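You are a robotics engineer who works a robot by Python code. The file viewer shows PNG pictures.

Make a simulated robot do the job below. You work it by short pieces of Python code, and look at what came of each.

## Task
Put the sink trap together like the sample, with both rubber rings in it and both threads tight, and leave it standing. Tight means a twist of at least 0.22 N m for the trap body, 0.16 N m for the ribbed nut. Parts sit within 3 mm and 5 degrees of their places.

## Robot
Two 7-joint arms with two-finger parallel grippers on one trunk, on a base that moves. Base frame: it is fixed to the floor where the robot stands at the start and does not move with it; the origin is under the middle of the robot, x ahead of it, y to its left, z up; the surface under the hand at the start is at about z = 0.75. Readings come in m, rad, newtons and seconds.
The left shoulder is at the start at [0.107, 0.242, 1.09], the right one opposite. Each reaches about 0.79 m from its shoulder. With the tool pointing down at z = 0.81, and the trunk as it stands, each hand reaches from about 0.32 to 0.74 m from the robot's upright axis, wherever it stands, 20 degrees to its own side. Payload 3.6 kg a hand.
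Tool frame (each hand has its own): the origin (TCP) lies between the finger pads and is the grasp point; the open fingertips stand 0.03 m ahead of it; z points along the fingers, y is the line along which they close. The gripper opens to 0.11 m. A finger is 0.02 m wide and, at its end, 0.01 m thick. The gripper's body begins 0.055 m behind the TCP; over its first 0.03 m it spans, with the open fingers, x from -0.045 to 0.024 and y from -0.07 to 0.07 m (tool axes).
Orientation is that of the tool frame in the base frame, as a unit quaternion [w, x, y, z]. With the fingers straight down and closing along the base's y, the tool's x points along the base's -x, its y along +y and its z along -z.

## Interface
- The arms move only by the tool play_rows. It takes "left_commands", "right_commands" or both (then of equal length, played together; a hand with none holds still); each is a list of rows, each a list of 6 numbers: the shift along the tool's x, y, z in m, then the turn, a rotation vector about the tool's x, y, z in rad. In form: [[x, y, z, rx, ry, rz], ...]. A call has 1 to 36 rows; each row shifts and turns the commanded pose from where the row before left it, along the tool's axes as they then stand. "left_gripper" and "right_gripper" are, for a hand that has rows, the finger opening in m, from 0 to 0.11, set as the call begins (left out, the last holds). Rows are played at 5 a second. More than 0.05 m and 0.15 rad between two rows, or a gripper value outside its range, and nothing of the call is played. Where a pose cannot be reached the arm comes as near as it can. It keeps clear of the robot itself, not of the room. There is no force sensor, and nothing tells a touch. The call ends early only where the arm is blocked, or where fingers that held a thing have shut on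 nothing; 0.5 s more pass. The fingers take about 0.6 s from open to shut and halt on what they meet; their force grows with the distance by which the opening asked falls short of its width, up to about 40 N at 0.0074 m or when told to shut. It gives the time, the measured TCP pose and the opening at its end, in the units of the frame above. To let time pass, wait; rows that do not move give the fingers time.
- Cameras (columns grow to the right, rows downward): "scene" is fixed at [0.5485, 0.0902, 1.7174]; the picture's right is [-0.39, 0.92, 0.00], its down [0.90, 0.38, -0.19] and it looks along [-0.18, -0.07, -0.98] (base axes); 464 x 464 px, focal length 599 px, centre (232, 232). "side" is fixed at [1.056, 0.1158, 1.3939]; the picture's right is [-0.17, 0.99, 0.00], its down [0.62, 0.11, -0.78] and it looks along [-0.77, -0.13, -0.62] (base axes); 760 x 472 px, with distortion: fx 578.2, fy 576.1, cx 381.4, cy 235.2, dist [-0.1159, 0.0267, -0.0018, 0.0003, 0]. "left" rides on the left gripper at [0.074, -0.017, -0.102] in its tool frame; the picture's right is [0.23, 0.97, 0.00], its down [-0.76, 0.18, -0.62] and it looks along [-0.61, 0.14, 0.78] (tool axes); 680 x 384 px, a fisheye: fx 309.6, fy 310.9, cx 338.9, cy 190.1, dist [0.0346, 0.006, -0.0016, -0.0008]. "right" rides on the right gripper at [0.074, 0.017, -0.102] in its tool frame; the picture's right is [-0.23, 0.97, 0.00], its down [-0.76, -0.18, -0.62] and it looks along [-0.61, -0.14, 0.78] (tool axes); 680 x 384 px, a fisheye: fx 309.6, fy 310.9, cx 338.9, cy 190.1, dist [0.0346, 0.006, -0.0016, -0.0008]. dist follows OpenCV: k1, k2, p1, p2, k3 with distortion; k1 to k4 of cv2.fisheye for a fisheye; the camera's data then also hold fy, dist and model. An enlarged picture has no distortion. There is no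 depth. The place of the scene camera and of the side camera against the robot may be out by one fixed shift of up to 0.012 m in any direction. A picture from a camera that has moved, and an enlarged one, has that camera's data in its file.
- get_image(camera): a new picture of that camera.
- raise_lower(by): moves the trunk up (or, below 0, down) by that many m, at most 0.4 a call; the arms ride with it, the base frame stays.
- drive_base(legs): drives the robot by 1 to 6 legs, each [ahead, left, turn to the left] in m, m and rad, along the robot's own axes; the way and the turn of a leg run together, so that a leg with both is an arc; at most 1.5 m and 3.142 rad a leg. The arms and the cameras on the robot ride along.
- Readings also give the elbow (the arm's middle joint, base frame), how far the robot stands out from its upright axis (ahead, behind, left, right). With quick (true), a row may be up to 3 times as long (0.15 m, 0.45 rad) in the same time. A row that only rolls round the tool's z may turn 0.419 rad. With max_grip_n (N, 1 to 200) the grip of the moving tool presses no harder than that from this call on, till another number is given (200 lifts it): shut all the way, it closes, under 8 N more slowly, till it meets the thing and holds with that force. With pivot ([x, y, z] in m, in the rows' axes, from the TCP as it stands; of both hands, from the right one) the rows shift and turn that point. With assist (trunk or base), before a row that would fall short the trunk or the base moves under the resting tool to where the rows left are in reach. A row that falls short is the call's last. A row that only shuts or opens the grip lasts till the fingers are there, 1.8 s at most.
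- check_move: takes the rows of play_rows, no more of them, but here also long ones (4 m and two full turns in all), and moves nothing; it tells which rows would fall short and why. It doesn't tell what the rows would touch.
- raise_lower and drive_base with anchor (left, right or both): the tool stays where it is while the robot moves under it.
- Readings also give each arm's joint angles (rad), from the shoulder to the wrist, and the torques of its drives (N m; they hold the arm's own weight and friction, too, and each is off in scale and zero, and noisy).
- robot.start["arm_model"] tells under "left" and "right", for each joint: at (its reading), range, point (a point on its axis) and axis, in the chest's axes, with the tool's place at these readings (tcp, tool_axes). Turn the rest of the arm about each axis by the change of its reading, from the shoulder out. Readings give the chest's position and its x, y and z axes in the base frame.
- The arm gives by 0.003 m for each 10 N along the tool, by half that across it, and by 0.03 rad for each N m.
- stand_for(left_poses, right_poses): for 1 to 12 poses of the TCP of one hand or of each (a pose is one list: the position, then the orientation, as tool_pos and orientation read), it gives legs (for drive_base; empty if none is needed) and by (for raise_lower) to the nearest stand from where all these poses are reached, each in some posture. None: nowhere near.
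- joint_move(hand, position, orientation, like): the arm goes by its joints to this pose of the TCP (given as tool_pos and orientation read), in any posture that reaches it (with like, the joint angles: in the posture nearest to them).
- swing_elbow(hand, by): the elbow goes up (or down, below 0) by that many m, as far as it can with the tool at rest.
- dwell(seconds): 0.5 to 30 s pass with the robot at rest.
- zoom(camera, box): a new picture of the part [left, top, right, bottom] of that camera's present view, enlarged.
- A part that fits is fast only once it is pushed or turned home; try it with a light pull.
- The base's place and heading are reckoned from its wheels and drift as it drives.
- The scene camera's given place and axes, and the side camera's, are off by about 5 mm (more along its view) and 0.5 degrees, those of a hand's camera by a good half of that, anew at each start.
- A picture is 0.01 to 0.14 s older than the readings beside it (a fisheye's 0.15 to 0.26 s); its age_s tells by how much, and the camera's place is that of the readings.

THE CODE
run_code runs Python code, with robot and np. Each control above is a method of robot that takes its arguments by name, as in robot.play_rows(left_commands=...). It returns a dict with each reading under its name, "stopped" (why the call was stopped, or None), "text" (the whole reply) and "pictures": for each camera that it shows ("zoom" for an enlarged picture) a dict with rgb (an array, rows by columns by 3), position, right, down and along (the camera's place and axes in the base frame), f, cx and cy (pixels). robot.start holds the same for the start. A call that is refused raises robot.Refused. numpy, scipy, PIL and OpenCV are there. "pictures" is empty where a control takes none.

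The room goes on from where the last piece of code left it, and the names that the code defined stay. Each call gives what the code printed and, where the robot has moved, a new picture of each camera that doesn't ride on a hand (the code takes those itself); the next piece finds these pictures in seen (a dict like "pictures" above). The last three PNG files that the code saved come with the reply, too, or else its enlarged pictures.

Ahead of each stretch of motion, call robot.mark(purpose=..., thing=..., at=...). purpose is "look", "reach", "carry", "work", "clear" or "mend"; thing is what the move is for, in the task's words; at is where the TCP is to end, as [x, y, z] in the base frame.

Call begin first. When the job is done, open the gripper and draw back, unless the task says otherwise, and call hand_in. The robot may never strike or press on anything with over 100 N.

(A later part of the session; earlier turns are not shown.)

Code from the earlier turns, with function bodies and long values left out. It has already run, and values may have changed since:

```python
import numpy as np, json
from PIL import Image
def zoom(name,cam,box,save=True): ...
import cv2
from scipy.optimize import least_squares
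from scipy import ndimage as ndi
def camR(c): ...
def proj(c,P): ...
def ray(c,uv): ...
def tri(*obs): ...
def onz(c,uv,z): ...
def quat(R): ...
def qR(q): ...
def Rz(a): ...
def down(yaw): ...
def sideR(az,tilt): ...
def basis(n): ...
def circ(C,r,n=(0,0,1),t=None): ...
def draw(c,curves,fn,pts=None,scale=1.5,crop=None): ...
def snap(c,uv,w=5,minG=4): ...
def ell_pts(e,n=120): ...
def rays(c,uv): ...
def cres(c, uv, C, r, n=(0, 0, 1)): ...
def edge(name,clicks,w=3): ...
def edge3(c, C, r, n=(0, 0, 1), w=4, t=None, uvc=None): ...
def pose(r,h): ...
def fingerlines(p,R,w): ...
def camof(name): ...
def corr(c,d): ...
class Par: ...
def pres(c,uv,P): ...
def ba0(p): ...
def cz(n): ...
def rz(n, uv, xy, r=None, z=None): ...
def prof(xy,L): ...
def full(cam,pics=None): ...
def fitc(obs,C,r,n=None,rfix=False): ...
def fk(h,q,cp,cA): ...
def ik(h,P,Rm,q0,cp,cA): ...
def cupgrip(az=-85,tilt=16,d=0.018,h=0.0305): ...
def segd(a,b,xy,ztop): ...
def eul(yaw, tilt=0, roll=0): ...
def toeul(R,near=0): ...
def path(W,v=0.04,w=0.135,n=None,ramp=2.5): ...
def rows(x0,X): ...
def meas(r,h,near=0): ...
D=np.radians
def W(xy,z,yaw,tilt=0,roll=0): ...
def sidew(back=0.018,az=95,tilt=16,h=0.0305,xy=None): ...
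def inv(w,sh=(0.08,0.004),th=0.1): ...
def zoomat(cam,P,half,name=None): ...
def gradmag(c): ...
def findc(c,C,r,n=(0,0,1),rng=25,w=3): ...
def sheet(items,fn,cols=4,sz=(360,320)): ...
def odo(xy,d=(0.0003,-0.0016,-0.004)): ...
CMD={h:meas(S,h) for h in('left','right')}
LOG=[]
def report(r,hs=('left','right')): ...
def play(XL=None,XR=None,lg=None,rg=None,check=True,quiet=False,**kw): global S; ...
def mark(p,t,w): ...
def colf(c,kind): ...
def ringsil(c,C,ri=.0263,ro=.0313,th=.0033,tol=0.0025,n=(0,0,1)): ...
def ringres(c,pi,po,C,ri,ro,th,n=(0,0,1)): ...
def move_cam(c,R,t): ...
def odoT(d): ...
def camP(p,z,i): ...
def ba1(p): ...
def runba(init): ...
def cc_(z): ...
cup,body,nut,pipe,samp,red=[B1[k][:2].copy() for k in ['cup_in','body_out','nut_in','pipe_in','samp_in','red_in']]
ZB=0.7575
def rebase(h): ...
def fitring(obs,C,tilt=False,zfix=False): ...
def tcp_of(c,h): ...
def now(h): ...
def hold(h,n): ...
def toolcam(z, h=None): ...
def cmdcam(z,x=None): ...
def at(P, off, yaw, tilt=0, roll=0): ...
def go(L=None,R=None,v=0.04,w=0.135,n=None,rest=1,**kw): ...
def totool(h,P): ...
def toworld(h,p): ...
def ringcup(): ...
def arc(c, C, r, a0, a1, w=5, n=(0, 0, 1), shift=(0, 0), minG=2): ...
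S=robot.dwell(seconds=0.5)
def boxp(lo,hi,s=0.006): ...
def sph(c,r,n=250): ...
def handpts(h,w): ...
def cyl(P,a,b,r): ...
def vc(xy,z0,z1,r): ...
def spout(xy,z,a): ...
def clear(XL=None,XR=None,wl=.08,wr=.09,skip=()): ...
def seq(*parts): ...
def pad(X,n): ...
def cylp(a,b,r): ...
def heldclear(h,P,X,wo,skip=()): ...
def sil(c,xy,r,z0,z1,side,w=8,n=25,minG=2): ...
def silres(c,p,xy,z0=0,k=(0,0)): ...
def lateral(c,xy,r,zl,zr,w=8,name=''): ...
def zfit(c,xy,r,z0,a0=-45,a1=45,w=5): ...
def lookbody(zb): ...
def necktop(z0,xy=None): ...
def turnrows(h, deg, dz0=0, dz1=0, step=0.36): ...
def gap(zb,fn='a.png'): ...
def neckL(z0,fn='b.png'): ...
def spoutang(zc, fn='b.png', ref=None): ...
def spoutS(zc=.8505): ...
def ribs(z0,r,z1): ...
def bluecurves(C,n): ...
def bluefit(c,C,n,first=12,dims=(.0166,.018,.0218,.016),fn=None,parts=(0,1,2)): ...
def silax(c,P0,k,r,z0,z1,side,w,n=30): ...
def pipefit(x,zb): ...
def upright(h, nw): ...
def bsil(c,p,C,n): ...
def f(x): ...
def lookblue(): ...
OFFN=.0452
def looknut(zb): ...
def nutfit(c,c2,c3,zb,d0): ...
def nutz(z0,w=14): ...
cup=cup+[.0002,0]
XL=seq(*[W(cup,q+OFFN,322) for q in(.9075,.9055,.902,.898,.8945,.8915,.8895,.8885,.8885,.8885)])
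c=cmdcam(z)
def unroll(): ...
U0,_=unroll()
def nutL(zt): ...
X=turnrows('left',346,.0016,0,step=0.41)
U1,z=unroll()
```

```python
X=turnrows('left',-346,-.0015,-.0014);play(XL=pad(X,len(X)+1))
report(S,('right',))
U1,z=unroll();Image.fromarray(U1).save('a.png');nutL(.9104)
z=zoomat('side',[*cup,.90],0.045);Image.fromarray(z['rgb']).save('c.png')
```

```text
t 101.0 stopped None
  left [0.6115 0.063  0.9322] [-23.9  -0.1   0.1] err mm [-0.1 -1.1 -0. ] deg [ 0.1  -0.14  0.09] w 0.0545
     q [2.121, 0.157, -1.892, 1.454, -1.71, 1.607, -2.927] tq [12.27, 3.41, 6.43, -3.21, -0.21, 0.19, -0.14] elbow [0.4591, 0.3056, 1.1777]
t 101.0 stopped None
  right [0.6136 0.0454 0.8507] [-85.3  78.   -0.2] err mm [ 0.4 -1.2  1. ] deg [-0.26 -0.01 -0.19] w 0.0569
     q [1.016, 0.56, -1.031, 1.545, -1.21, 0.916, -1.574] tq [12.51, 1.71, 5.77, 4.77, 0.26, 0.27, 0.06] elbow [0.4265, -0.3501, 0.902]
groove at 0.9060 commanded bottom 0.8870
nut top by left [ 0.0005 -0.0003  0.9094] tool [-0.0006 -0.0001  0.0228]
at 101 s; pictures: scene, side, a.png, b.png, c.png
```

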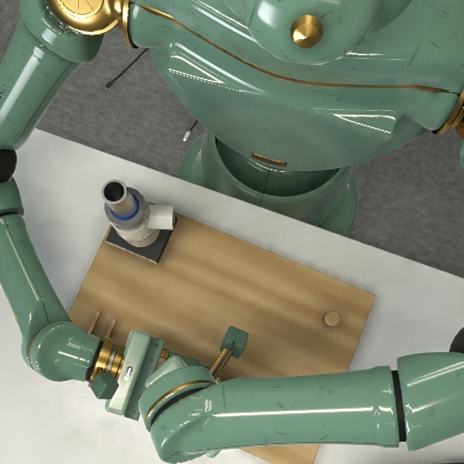

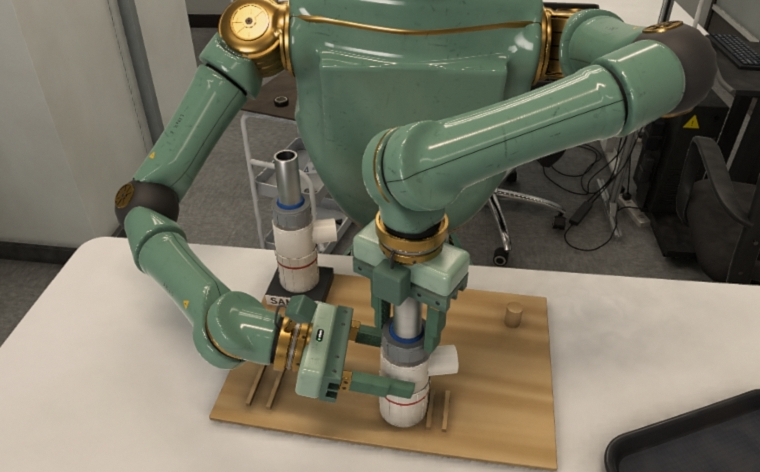

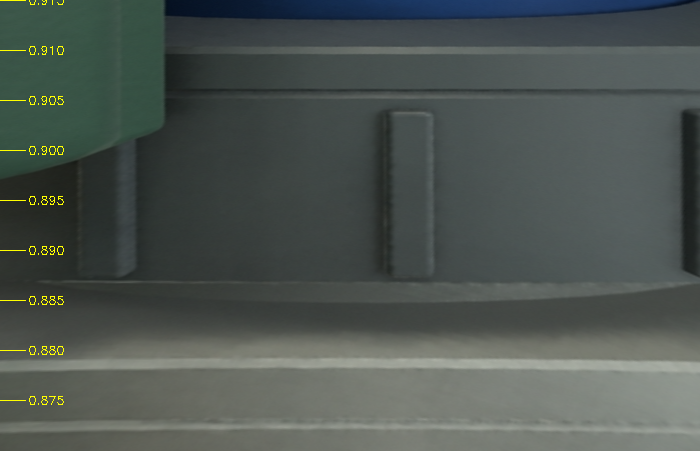

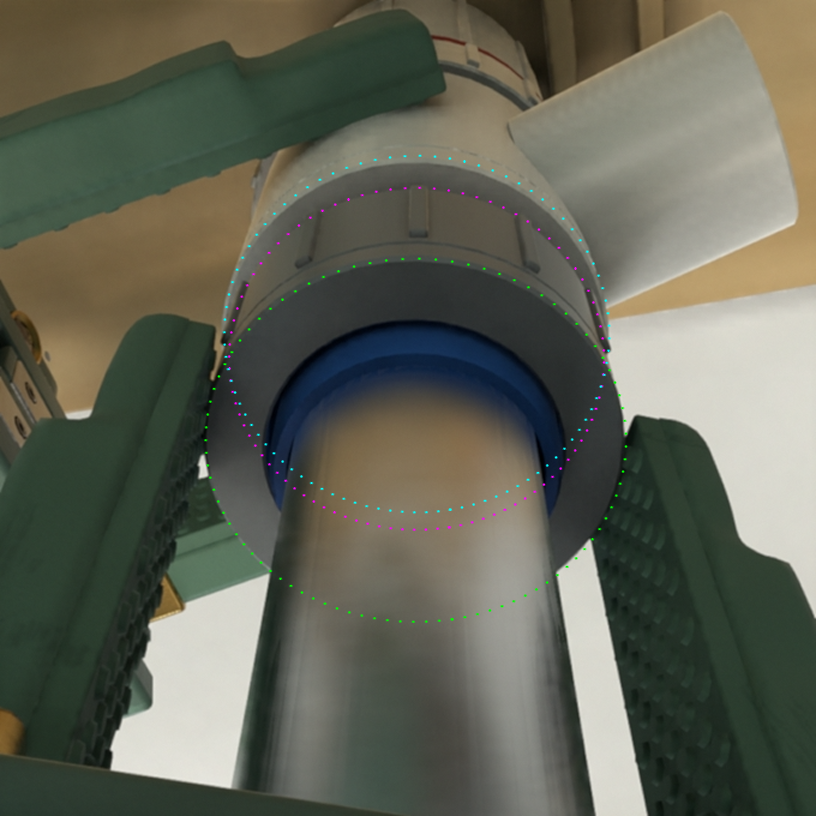

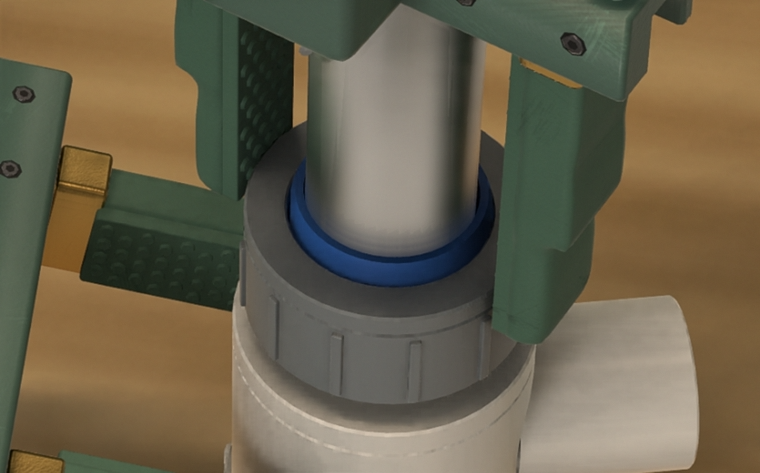

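```python
def profile(xy,zsh,fn):
    z=zoomat('side',[*xy,zsh+.018],0.04);c=cc_(z);d=c['position'][:2]-xy;b=np.degrees(np.arctan2(d[1],d[0]))
    A=b+np.arange(-25,25,.125);zs=zsh+np.arange(.052,-.012,-.0001)
    P=np.array([[xy[0]+.0275*np.cos(D(A)),xy[1]+.0275*np.sin(D(A)),np.full(len(A),q)] for q in zs]).transpose(0,2,1)
    uv=proj(c,P.reshape(-1,3)).reshape(len(zs),len(A),2).astype(np.float32)-.5
    U=cv2.remap(z['rgb'],uv[...,0],uv[...,1],cv2.INTER_LINEAR);col=np.median(U[:,150:250].astype(float),1)
    g=np.linalg.norm(ndi.gaussian_filter1d(col,2,axis=0,order=1),axis=1)
    from scipy.signal import find_peaks
    for i in find_peaks(g,height=1.2,distance=6)[0]: print('  row',i,'rgb below',col[min(i+6,len(col)-1)].round(),[(r,round((rz(c,uv[i,200]+.5,xy,r)-zsh)*1000,1)) for r in(.0166,.0197,.0275,.0297)])
    return U
print('sample');Ua=profile(samp,.9004,None);print('mine');Ub=profile(cup,.879,None);Image.fromarray(np.hstack([Ua,Ub])).save('a.png')
```

```text
sample
  row 90 rgb below [ 35.  62. 101.] [(0.0166, np.float64(35.4)), (0.0197, np.float64(37.6)), (0.0275, np.float64(43.0)), (0.0297, np.float64(44.5))]
  row 100 rgb below [ 43.  76. 127.] [(0.0166, np.float64(34.4)), (0.0197, np.float64(36.6)), (0.0275, np.float64(42.0)), (0.0297, np.float64(43.5))]
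  row 161 rgb below [64. 69. 79.] [(0.0166, np.float64(28.2)), (0.0197, np.float64(30.4)), (0.0275, np.float64(35.9)), (0.0297, np.float64(37.5))]
  row 167 rgb below [88. 87. 84.] [(0.0166, np.float64(27.6)), (0.0197, np.float64(29.8)), (0.0275, np.float64(35.3)), (0.0297, np.float64(36.9))]
  row 217 rgb below [126. 122. 114.] [(0.0166, np.float64(22.5)), (0.0197, np.float64(24.7)), (0.0275, np.float64(30.3)), (0.0297, np.float64(31.9))]
  row 226 rgb below [96. 94. 87.] [(0.0166, np.float64(21.6)), (0.0197, np.float64(23.8)), (0.0275, np.float64(29.4)), (0.0297, np.float64(31.0))]
  row 265 rgb below [101.  98.  92.] [(0.0166, np.float64(17.6)), (0.0197, np.float64(19.9)), (0.0275, np.float64(25.5)), (0.0297, np.float64(27.1))]
  row 272 rgb below [97. 94. 87.] [(0.0166, np.float64(16.9)), (0.0197, np.float64(19.2)), (0.0275, np.float64(24.8)), (0.0297, np.float64(26.4))]
  row 459 rgb below [101.  97.  89.] [(0.0166, np.float64(-2.1)), (0.0197, np.float64(0.2)), (0.0275, np.float64(6.1)), (0.0297, np.float64(7.8))]
  row 476 rgb below [74. 70. 63.] [(0.0166, np.float64(-3.8)), (0.0197, np.float64(-1.5)), (0.0275, np.float64(4.4)), (0.0297, np.float64(6.1))]
  row 511 rgb below [144. 132. 115.] [(0.0166, np.float64(-7.4)), (0.0197, np.float64(-5.0)), (0.0275, np.float64(0.9)), (0.0297, np.float64(2.6))]
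  row 533 rgb below [215. 198. 178.] [(0.0166, np.float64(-9.6)), (0.0197, np.float64(-7.3)), (0.0275, np.float64(-1.3)), (0.0297, np.float64(0.4))]
  row 542 rgb below [178. 165. 147.] [(0.0166, np.float64(-10.5)), (0.0197, np.float64(-8.2)), (0.0275, np.float64(-2.2)), (0.0297, np.float64(-0.5))]
  row 597 rgb below [177. 165. 147.] [(0.0166, np.float64(-16.1)), (0.0197, np.float64(-13.7)), (0.0275, np.float64(-7.7)), (0.0297, np.float64(-6.0))]
  row 604 rgb below [175. 161. 143.] [(0.0166, np.float64(-16.8)), (0.0197, np.float64(-14.4)), (0.0275, np.float64(-8.4)), (0.0297, np.float64(-6.7))]
  row 625 rgb below [0. 0. 0.] [(0.0166, np.float64(-19.0)), (0.0197, np.float64(-16.6)), (0.0275, np.float64(-10.5)), (0.0297, np.float64(-8.8))]
mine
  row 5 rgb below [114. 111. 107.] [(0.0166, np.float64(39.3)), (0.0197, np.float64(42.8)), (0.0275, np.float64(51.5)), (0.0297, np.float64(54.0))]
  row 23 rgb below [96. 94. 94.] [(0.0166, np.float64(37.5)), (0.0197, np.float64(41.0)), (0.0275, np.float64(49.7)), (0.0297, np.float64(52.2))]
  row 40 rgb below [75. 77. 84.] [(0.0166, np.float64(35.7)), (0.0197, np.float64(39.2)), (0.0275, np.float64(48.0)), (0.0297, np.float64(50.5))]
  row 51 rgb below [15. 31. 53.] [(0.0166, np.float64(34.6)), (0.0197, np.float64(38.1)), (0.0275, np.float64(46.9)), (0.0297, np.float64(49.4))]
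  row 68 rgb below [ 39.  66. 112.] [(0.0166, np.float64(32.9)), (0.0197, np.float64(36.4)), (0.0275, np.float64(45.2)), (0.0297, np.float64(47.7))]
  row 126 rgb below [25. 35. 51.] [(0.0166, np.float64(26.9)), (0.0197, np.float64(30.5)), (0.0275, np.float64(39.4)), (0.0297, np.float64(41.9))]
  row 134 rgb below [52. 53. 54.] [(0.0166, np.float64(26.1)), (0.0197, np.float64(29.6)), (0.0275, np.float64(38.6)), (0.0297, np.float64(41.1))]
  row 216 rgb below [107. 106. 100.] [(0.0166, np.float64(17.7)), (0.0197, np.float64(21.3)), (0.0275, np.float64(30.4)), (0.0297, np.float64(33.0))]
  row 227 rgb below [101. 100.  96.] [(0.0166, np.float64(16.5)), (0.0197, np.float64(20.2)), (0.0275, np.float64(29.3)), (0.0297, np.float64(31.9))]
  row 460 rgb below [78. 75. 67.] [(0.0166, np.float64(-7.4)), (0.0197, np.float64(-3.6)), (0.0275, np.float64(6.0)), (0.0297, np.float64(8.7))]
  row 520 rgb below [139. 128. 112.] [(0.0166, np.float64(-13.5)), (0.0197, np.float64(-9.7)), (0.0275, np.float64(-0.0)), (0.0297, np.float64(2.7))]
  row 544 rgb below [204. 190. 171.] [(0.0166, np.float64(-16.0)), (0.0197, np.float64(-12.1)), (0.0275, np.float64(-2.4)), (0.0297, np.float64(0.3))]
  row 556 rgb below [183. 172. 157.] [(0.0166, np.float64(-17.2)), (0.0197, np.float64(-13.3)), (0.0275, np.float64(-3.6)), (0.0297, np.float64(-0.9))]
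  row 610 rgb below [0. 0. 0.] [(0.0166, np.float64(-22.8)), (0.0197, np.float64(-18.8)), (0.0275, np.float64(-9.0)), (0.0297, np.float64(-6.2))]
at 101 s; pictures: a.png
```

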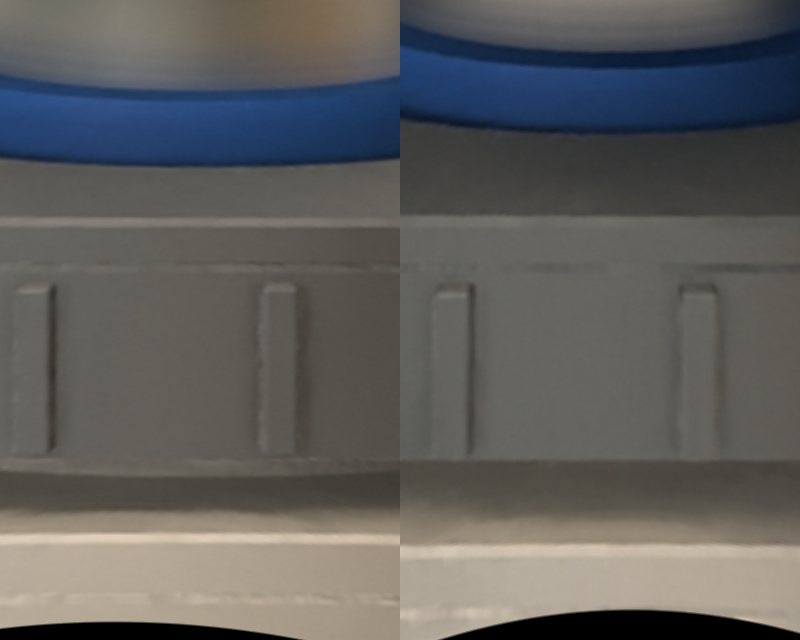

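```python
play(XL=hold('left',1),lg=0.068,check=False,quiet=True);assert S['left_gripper_width']>0.064
play(XL=turnrows('left',110,step=0.41),quiet=True)
play(XL=hold('left',1),lg=0.0,check=False)
U0,z=unroll()
X=turnrows('left',-36,-.0002,-.0001,step=.14);play(XL=pad(X,len(X)+2))
report(S,('right',))
U1,z=unroll();Image.fromarray(np.vstack([U0,U1])).save('a.png')
```

```text
t 105.0 stopped None
  left [0.6121 0.064  0.9332] [86.4 -0.2 -0. ] err mm [ 0.5 -0.1  1. ] deg [ 0.35 -0.16 -0.01] w 0.0545
     q [2.059, 0.173, -1.801, 1.454, -1.831, 1.707, -1.019] tq [11.52, 0.63, 5.93, -2.27, -0.07, -0.19, -0.07] elbow [0.4663, 0.3101, 1.1574]
groove at 0.9060 commanded bottom 0.8870
t 107.4 stopped None
  left [0.6125 0.0643 0.9327] [50.3 -0.2  0.1] err mm [0.9 0.2 0.8] deg [ 0.31 -0.21  0.1 ] w 0.0539
     q [2.082, 0.169, -1.834, 1.459, -1.787, 1.667, -1.637] tq [12.68, 0.02, 6.55, -1.67, 0.26, 0.29, -0.19] elbow [0.4677, 0.3081, 1.1661]
t 107.4 stopped None
  right [0.6128 0.0455 0.8499] [-84.4  78.2  -1.1] err mm [-0.4 -1.1  0.2] deg [ 0.58  0.16 -1.09] w 0.0569
     q [1.014, 0.562, -1.031, 1.553, -1.211, 0.911, -1.573] tq [12.78, 1.2, 7.2, 3.28, 0.27, 0.01, 0.12] elbow [0.4265, -0.3501, 0.902]
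groove at 0.9058 commanded bottom 0.8867
at 107 s; pictures: scene, side, a.png
```

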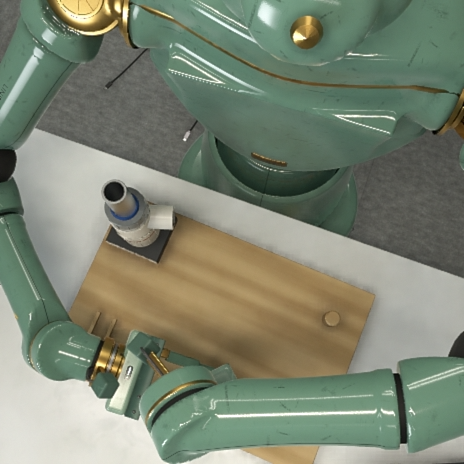

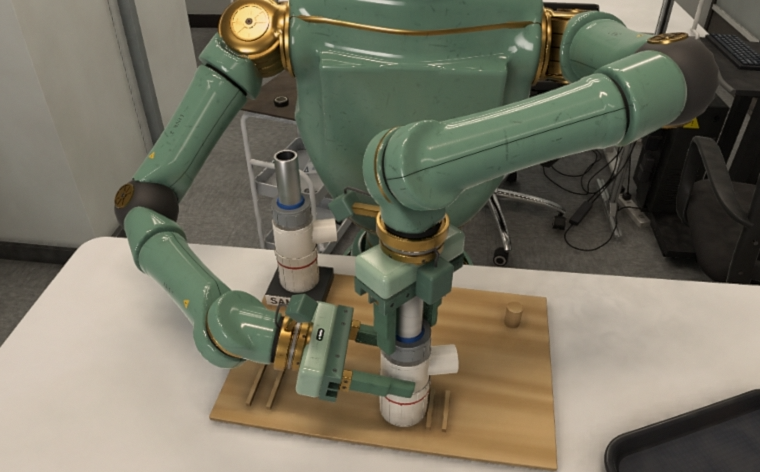

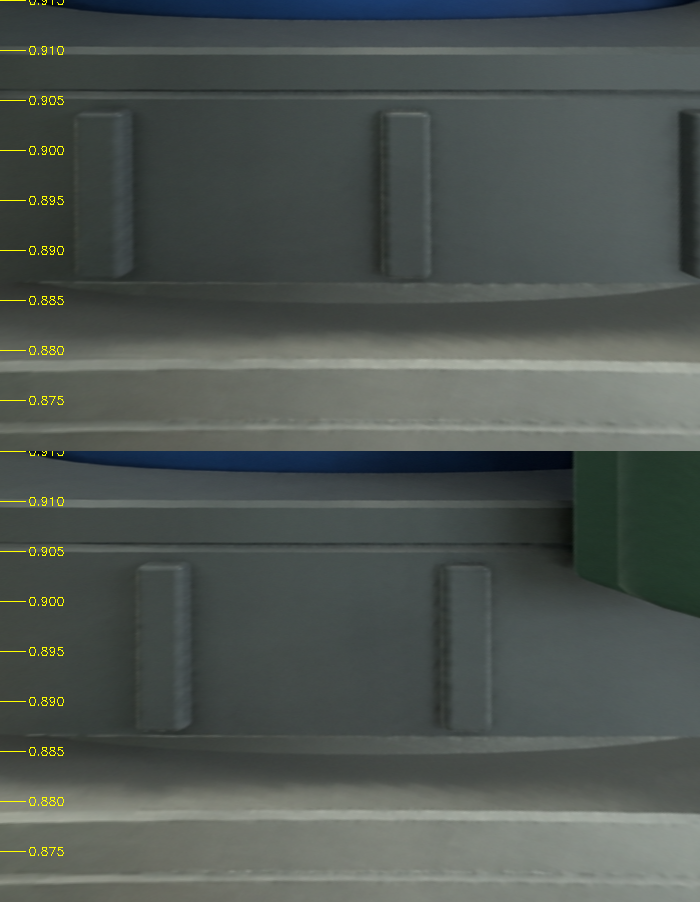

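```python
nutL(.9101)
z=zoomat('side',[*cup,.87],0.11);Image.fromarray(z['rgb']).resize((1140,710)).save('c.png')
z=zoomat('right',[*cup,.885],0.06);Image.fromarray(z['rgb']).save('a.png')
print(spoutS())
for r in LOG[-8:]: print(r['time'],r['left_joint torques'],r['right_joint torques'],r['left_gripper_width'])
```

```text
nut top by left [-0.0004 -0.0009  0.909 ] tool [ 0.001  -0.0002  0.0229]
104.75
91.2 [12.59, 1.16, 6.14, -2.6, 0.04, 0.13, -0.09] [12.99, 1.71, 7.12, 3.81, 0.22, -0.04, 0.1] 0.0683
95.0 [12.24, -0.07, 6.58, 0.35, 0.02, 0.12, -0.08] [13.03, 1.25, 6.71, 3.58, 0.22, 0.01, 0.1] 0.0683
96.7 [13.04, -0.25, 6.95, -0.48, -0.18, -0.09, -0.08] [12.27, 1.44, 6.69, 3.47, 0.23, 0.14, 0.02] 0.0545
101.0 [12.27, 3.41, 6.43, -3.21, -0.21, 0.19, -0.14] [12.51, 1.71, 5.77, 4.77, 0.26, 0.27, 0.06] 0.0545
101.6 [12.65, 1.06, 6.25, -2.38, 0.09, 0.11, -0.09] [11.96, 0.57, 6.19, 4.0, 0.27, 0.22, 0.1] 0.0685
103.3 [12.46, 0.61, 6.48, -2.08, 0.05, 0.17, -0.03] [11.77, 0.91, 6.79, 4.0, 0.39, 0.14, 0.08] 0.0685
105.0 [11.52, 0.63, 5.93, -2.27, -0.07, -0.19, -0.07] [13.1, 0.66, 6.16, 4.38, 0.42, 0.3, 0.05] 0.0545
107.4 [12.68, 0.02, 6.55, -1.67, 0.26, 0.29, -0.19] [12.78, 1.2, 7.2, 3.28, 0.27, 0.01, 0.12] 0.0539
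at 107 s; pictures: b.png, c.png, a.png
```

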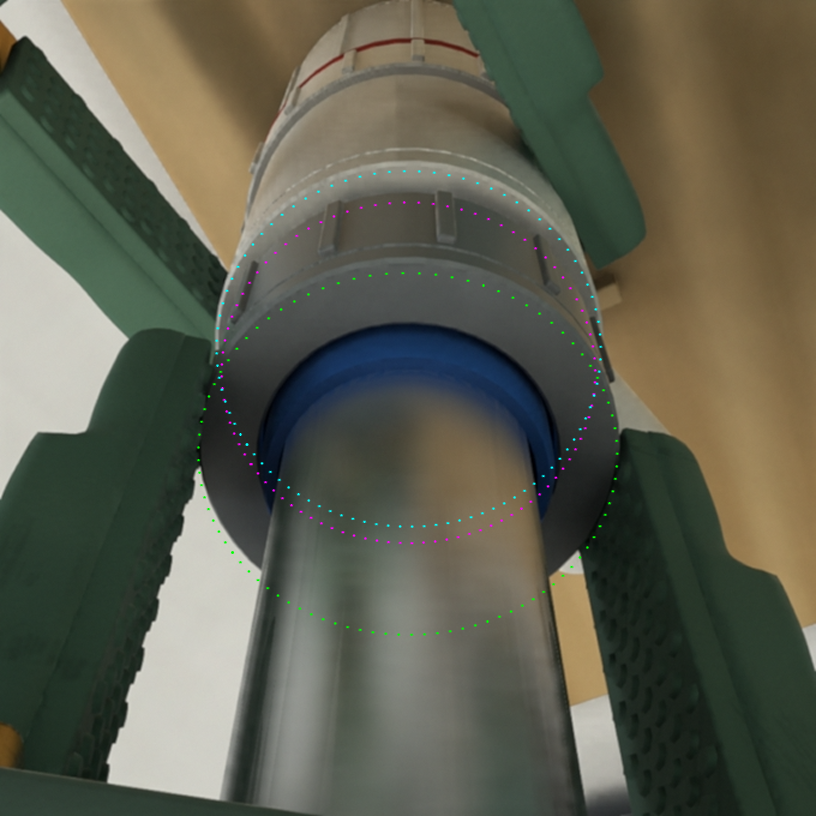

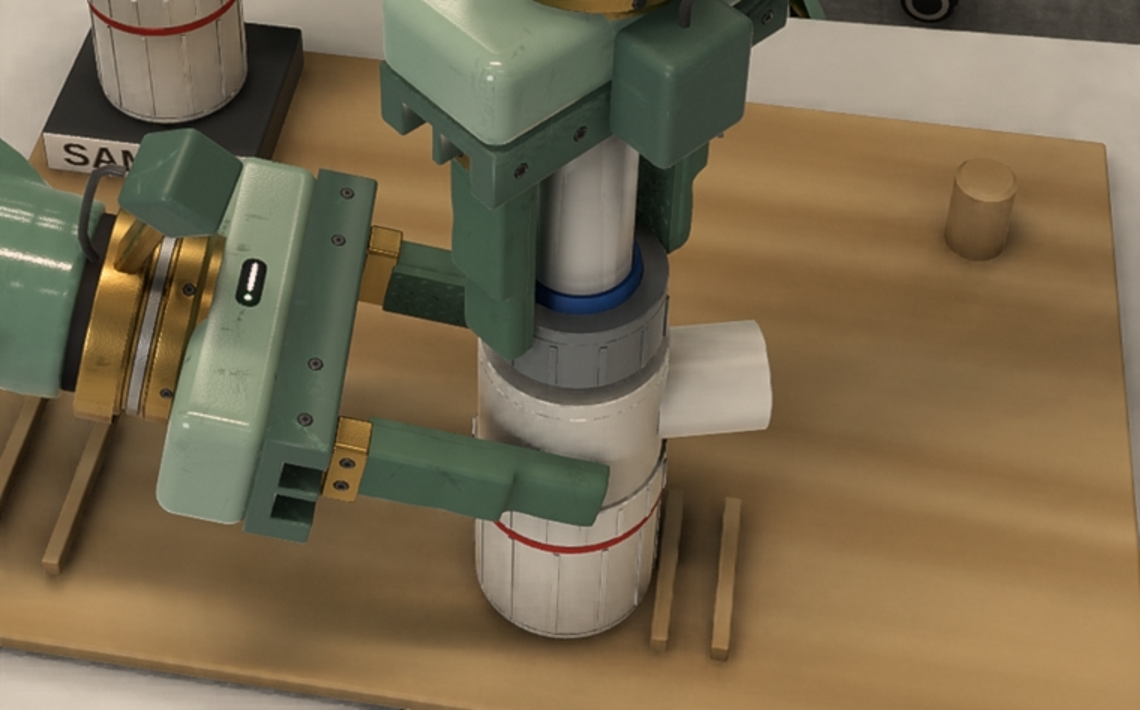

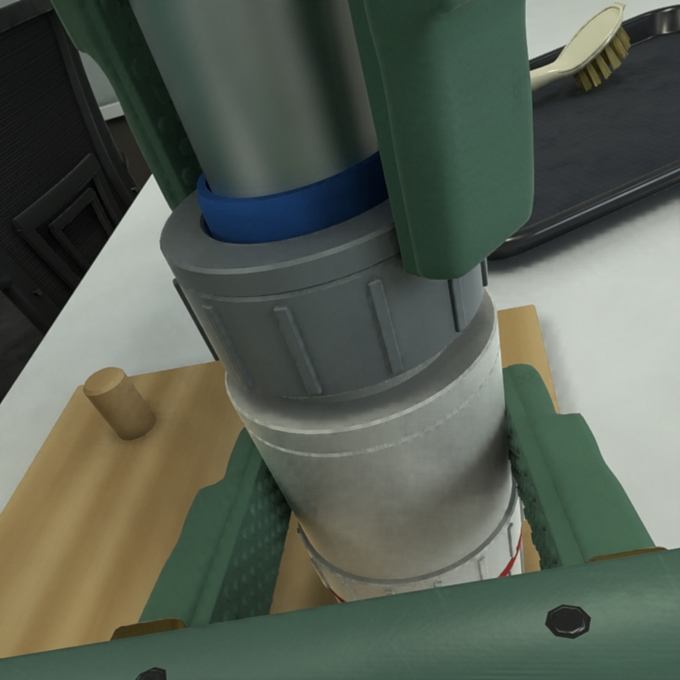

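```python
def nudge(deg,n=2,pre=0,**kw):
    x=CMD['left'];X=[x]*pre+[x+np.array([0,0,0,D(deg)*(i+1)/n,0,0]) for i in range(n)]
    play(XL=X,check=False,**kw);report(S,('right',))
U0=U1
nudge(-3,2,pre=1,max_grip_n=27)
U1,z=unroll();Image.fromarray(np.vstack([U0[50:300],U1[50:300]])).save('a.png')
```

```text
t 108.3 stopped None
  left [0.612  0.0643 0.9338] [47.8 -0.4  0. ] err mm [0.4 0.2 1.9] deg [ 0.8  -0.36  0.03] w 0.0534
     q [2.084, 0.168, -1.838, 1.456, -1.784, 1.665, -1.682] tq [11.74, -1.15, 6.25, -0.93, 0.37, -0.11, -0.31] elbow [0.4632, 0.3084, 1.1679]
t 108.3 stopped None
  right [0.6128 0.0453 0.8498] [-84.5  78.2  -1.2] err mm [-0.4 -1.3  0.1] deg [ 0.47  0.16 -1.2 ] w 0.0569
     q [1.012, 0.564, -1.03, 1.555, -1.211, 0.906, -1.569] tq [12.93, 1.22, 7.58, 4.2, 0.31, -0.13, 0.08] elbow [0.4282, -0.3569, 0.9031]
groove at 0.9058 commanded bottom 0.8867
at 108 s; pictures: scene, side, a.png
```

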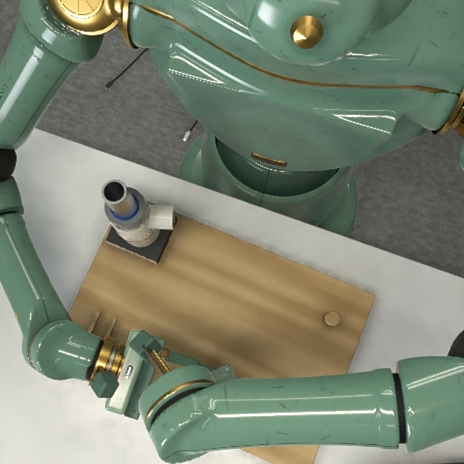

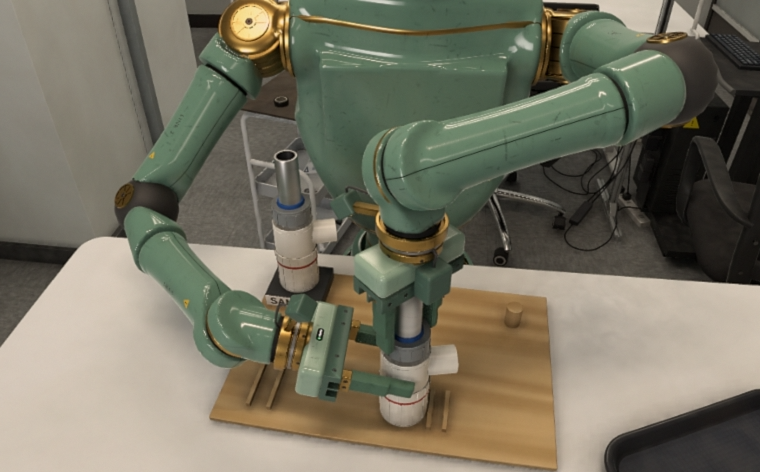

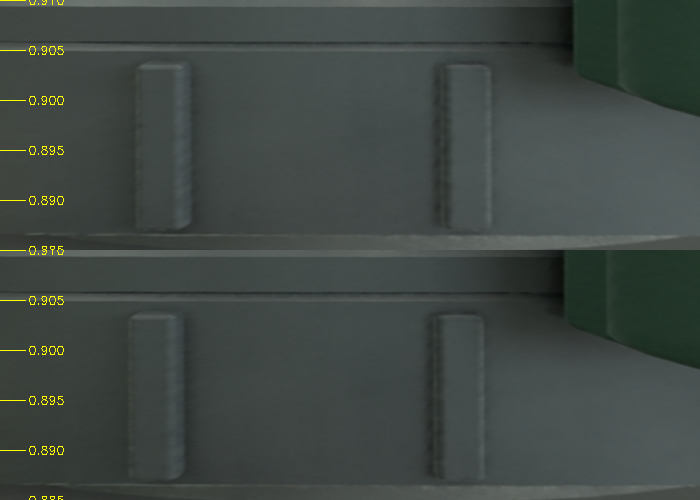

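```python
nudge(-3,2)
U2,z=unroll();Image.fromarray(np.vstack([U0[50:300],U1[50:300],U2[50:300]])).save('a.png')
```

```text
t 108.9 stopped None
  left [0.6123 0.0644 0.9338] [45.5 -0.4  0. ] err mm [0.7 0.3 1.9] deg [ 1.54 -0.36  0.03] w 0.0534
     q [2.086, 0.168, -1.84, 1.454, -1.78, 1.662, -1.726] tq [11.77, 1.0, 6.4, -1.25, 0.11, -0.26, -0.58] elbow [0.4632, 0.3084, 1.1679]
t 108.9 stopped None
  right [0.6128 0.0453 0.8498] [-85.8  78.1  -0.2] err mm [-0.4 -1.3  0.1] deg [-0.84  0.05 -0.24] w 0.0569
     q [1.011, 0.565, -1.03, 1.56, -1.215, 0.897, -1.557] tq [12.93, 1.98, 7.2, 4.47, 0.19, -0.05, -0.05] elbow [0.4282, -0.3569, 0.9031]
groove at 0.9057 commanded bottom 0.8867
at 109 s; pictures: scene, side, a.png
```

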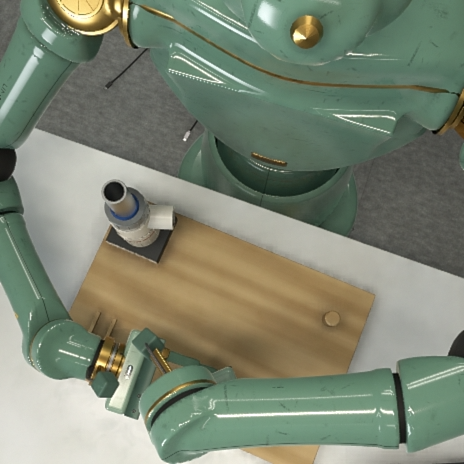

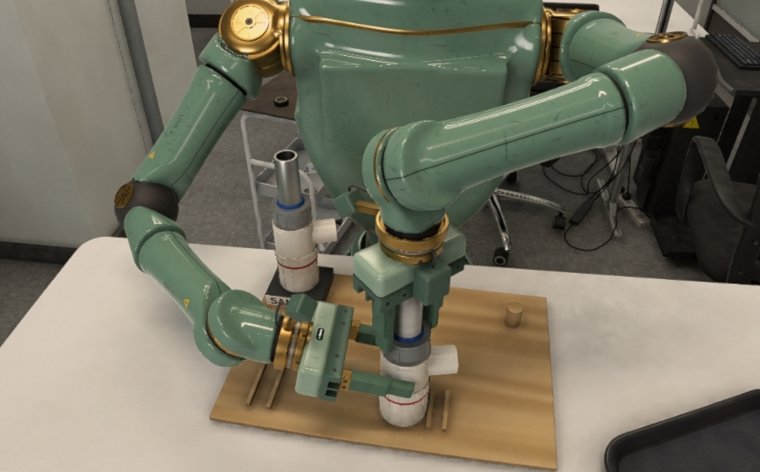

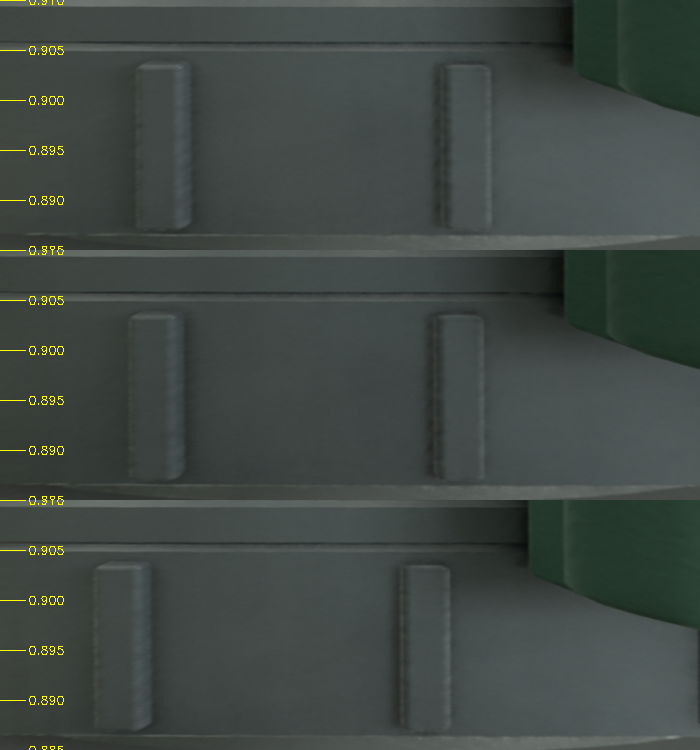

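```python
endL=W((.56,.19),1.06,44);endR=sidew(.14,95,20,.846-ZB)
mark('clear','ribbed nut',endL)
play(XL=hold('left',1),lg=0.085,check=False);assert S['left_gripper_width']>.08
U3,z=unroll();Image.fromarray(np.vstack([U2[50:300],U3[50:300]])).save('a.png')
a=U2[150:250,:500].mean((0,2));b=U3[150:250,:500].mean((0,2));a=np.diff(a);b=np.diff(b)
sh=max(range(-60,61),key=lambda k:np.dot(a[60:-20],np.roll(b,-k)[60:-20]));print('change of nut angle on release, deg (+ = loosening)',sh/10)
if sh<15:
    XL=path([CMD['left'],W(cup,.975,44),W(cup+[-.008,.02],1.035,44),endL],v=0.03)
    XR=path([CMD['right'],sidew(.07,95,14,.846-ZB),endR],v=0.025,n=len(XL));n=max(len(XL),len(XR));XL,XR=pad(XL,n),pad(XR,n)
    assert clear(XL,XR,.085,.085)>.005
    mark('clear','sink trap',endR)
    play(XR=hold('right',1),rg=0.085,check=False,quiet=True);assert S['right_gripper_width']>.08
    play(XL,XR)
    z=zoomat('side',[*cup,.87],0.12);Image.fromarray(z['rgb']).resize((1140,710)).save('b.png')
    z=zoomat('scene',[*cup,.93],0.07);Image.fromarray(z['rgb']).save('c.png')
```

```text
t 109.5 stopped None
  left [0.6116 0.0647 0.9335] [44.4 -0.1 -0.1] err mm [0.  0.6 1.6] deg [ 0.41 -0.15 -0.06] w 0.0856
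     q [2.086, 0.169, -1.841, 1.457, -1.78, 1.662, -1.74] tq [12.28, 1.24, 6.3, -2.68, 0.08, 0.08, -0.12] elbow [0.4638, 0.3105, 1.1669]
groove at 0.9132 commanded bottom 0.8867
change of nut angle on release, deg (+ = loosening) 0.0
10 rows {'hands': (33, 0), 'l:cup': (13, 0), 'r:cup': (12, 0)}
t 112.5 stopped None
  left [0.5598 0.1916 1.0603] [44.4 -0.1  0. ] err mm [-0.2  1.6  0.3] deg [ 0.41 -0.11  0.04] w 0.0856
     q [2.402, 0.569, -1.829, 1.747, -1.693, 1.899, -1.963] tq [10.72, -2.4, 5.33, -3.46, 0.1, 0.15, -0.12] elbow [0.3868, 0.4225, 1.2388]
  right [ 0.6236 -0.0686  0.8934] [-84.6  70.2  -0.6] err mm [ 0.6 -1.7 -0.5] deg [ 0.38  0.16 -0.61] w 0.0847
     q [1.101, 0.855, -0.986, 1.665, -1.21, 1.124, -1.562] tq [12.66, 3.49, 9.58, 3.77, 0.72, 0.02, 0.09] elbow [0.4121, -0.4253, 0.9548]
at 113 s; pictures: scene, side, a.png, b.png, c.png
```

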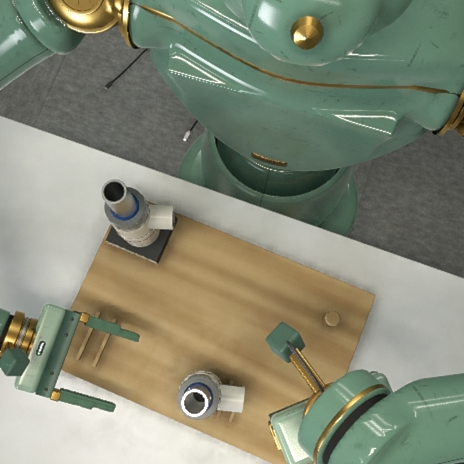

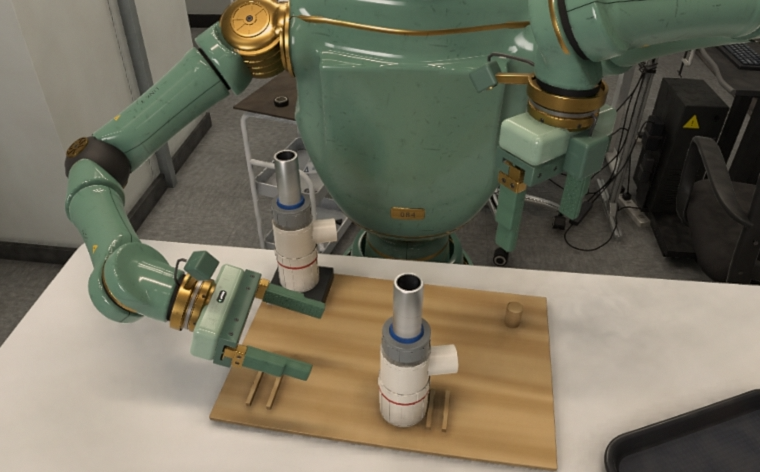

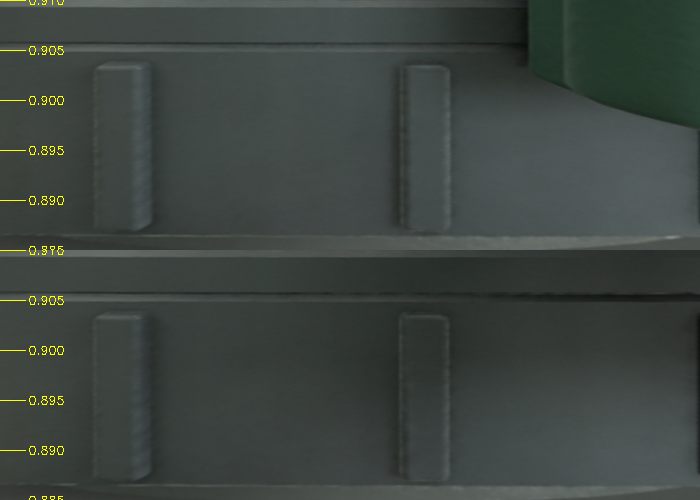

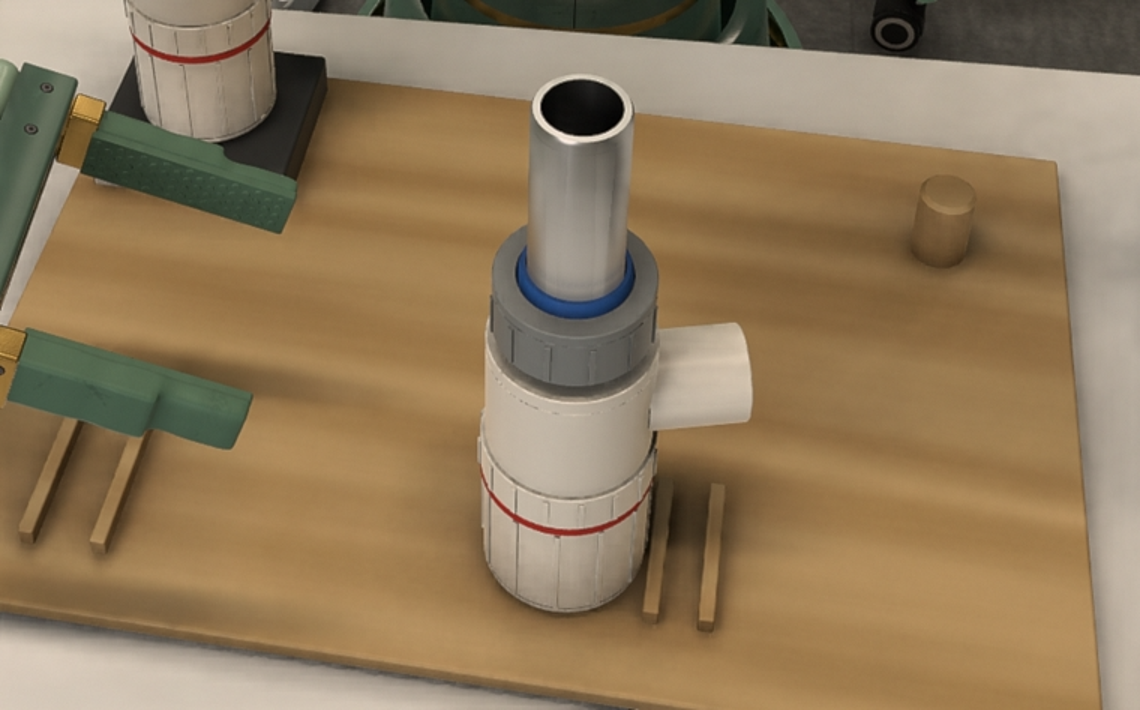

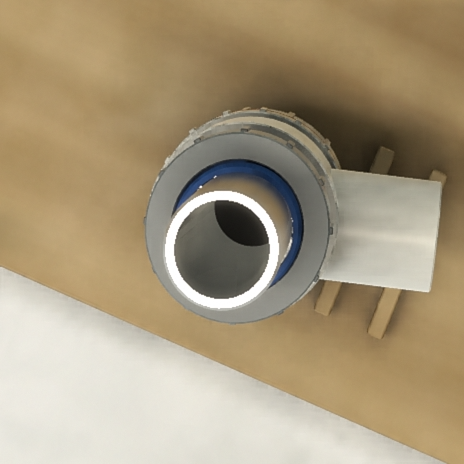

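```python
for nm,C in(('mine',[*cup,.9835]),('sample',[*samp,1.005])):
    o=[]
    for cam in('scene','side'):
        k=cc_(zoomat(cam,C,0.04));o.append((k,findc(k,C,.0129,rng=14,w=2)))
    print(nm,'pipe top',fitc(o,C,.0129),'axis was',C[:2])
U=ribs(0,0,0);Image.fromarray(U).save('a.png')
Ub=profile(cup,.879,None)
z=zoomat('right',[*cup,.83],0.09);Image.fromarray(z['rgb']).save('b.png')
```

```text
mine pipe top (array([0.6118, 0.0638, 0.9833, 0.0129]), np.float64(0.17071849920825447)) axis was [np.float64(0.6115741636381342), np.float64(0.06411411363302916)]
sample pipe top (array([ 0.4181, -0.1271,  1.0051,  0.013 ]), np.float64(0.0347244073228082)) axis was [np.float64(0.4181145374699653), np.float64(-0.1271333265853545)]
  row 4 rgb below [122. 120. 118.] [(0.0166, np.float64(39.4)), (0.0197, np.float64(42.9)), (0.0275, np.float64(51.6)), (0.0297, np.float64(54.1))]
  row 20 rgb below [106. 107. 112.] [(0.0166, np.float64(37.8)), (0.0197, np.float64(41.3)), (0.0275, np.float64(50.0)), (0.0297, np.float64(52.5))]
  row 38 rgb below [ 84.  91. 106.] [(0.0166, np.float64(35.9)), (0.0197, np.float64(39.4)), (0.0275, np.float64(48.2)), (0.0297, np.float64(50.7))]
  row 49 rgb below [ 38.  64. 103.] [(0.0166, np.float64(34.8)), (0.0197, np.float64(38.3)), (0.0275, np.float64(47.1)), (0.0297, np.float64(49.6))]
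  row 66 rgb below [ 45.  79. 132.] [(0.0166, np.float64(33.1)), (0.0197, np.float64(36.6)), (0.0275, np.float64(45.4)), (0.0297, np.float64(47.9))]
  row 89 rgb below [ 37.  67. 115.] [(0.0166, np.float64(30.7)), (0.0197, np.float64(34.2)), (0.0275, np.float64(43.1)), (0.0297, np.float64(45.6))]
  row 127 rgb below [36. 43. 55.] [(0.0166, np.float64(26.8)), (0.0197, np.float64(30.4)), (0.0275, np.float64(39.3)), (0.0297, np.float64(41.8))]
  row 135 rgb below [91. 89. 85.] [(0.0166, np.float64(26.0)), (0.0197, np.float64(29.5)), (0.0275, np.float64(38.5)), (0.0297, np.float64(41.0))]
  row 217 rgb below [123. 120. 113.] [(0.0166, np.float64(17.6)), (0.0197, np.float64(21.2)), (0.0275, np.float64(30.3)), (0.0297, np.float64(32.9))]
  row 228 rgb below [103. 102.  96.] [(0.0166, np.float64(16.4)), (0.0197, np.float64(20.1)), (0.0275, np.float64(29.2)), (0.0297, np.float64(31.8))]
  row 460 rgb below [76. 72. 65.] [(0.0166, np.float64(-7.4)), (0.0197, np.float64(-3.6)), (0.0275, np.float64(6.0)), (0.0297, np.float64(8.7))]
  row 516 rgb below [154. 140. 123.] [(0.0166, np.float64(-13.1)), (0.0197, np.float64(-9.3)), (0.0275, np.float64(0.4)), (0.0297, np.float64(3.1))]
  row 528 rgb below [165. 150. 131.] [(0.0166, np.float64(-14.3)), (0.0197, np.float64(-10.5)), (0.0275, np.float64(-0.8)), (0.0297, np.float64(1.9))]
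  row 542 rgb below [217. 201. 181.] [(0.0166, np.float64(-15.8)), (0.0197, np.float64(-11.9)), (0.0275, np.float64(-2.2)), (0.0297, np.float64(0.5))]
  row 554 rgb below [187. 176. 160.] [(0.0166, np.float64(-17.0)), (0.0197, np.float64(-13.1)), (0.0275, np.float64(-3.4)), (0.0297, np.float64(-0.7))]
  row 610 rgb below [0. 0. 0.] [(0.0166, np.float64(-22.8)), (0.0197, np.float64(-18.8)), (0.0275, np.float64(-9.0)), (0.0297, np.float64(-6.2))]
at 113 s; pictures: a.png, b.png
```

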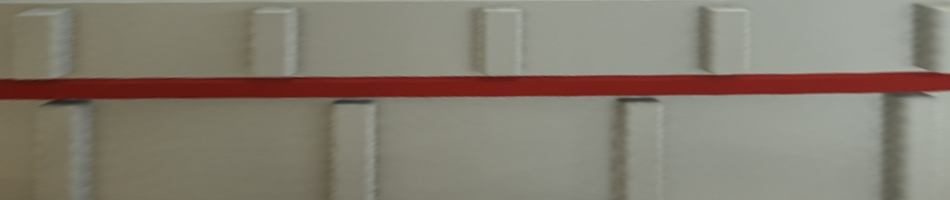

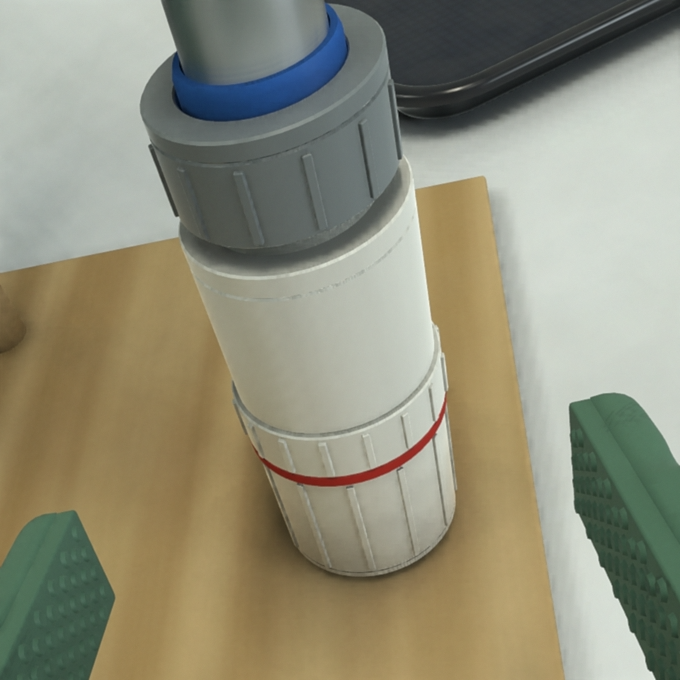

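Request:
hand_in()

```text
Handed in.
```

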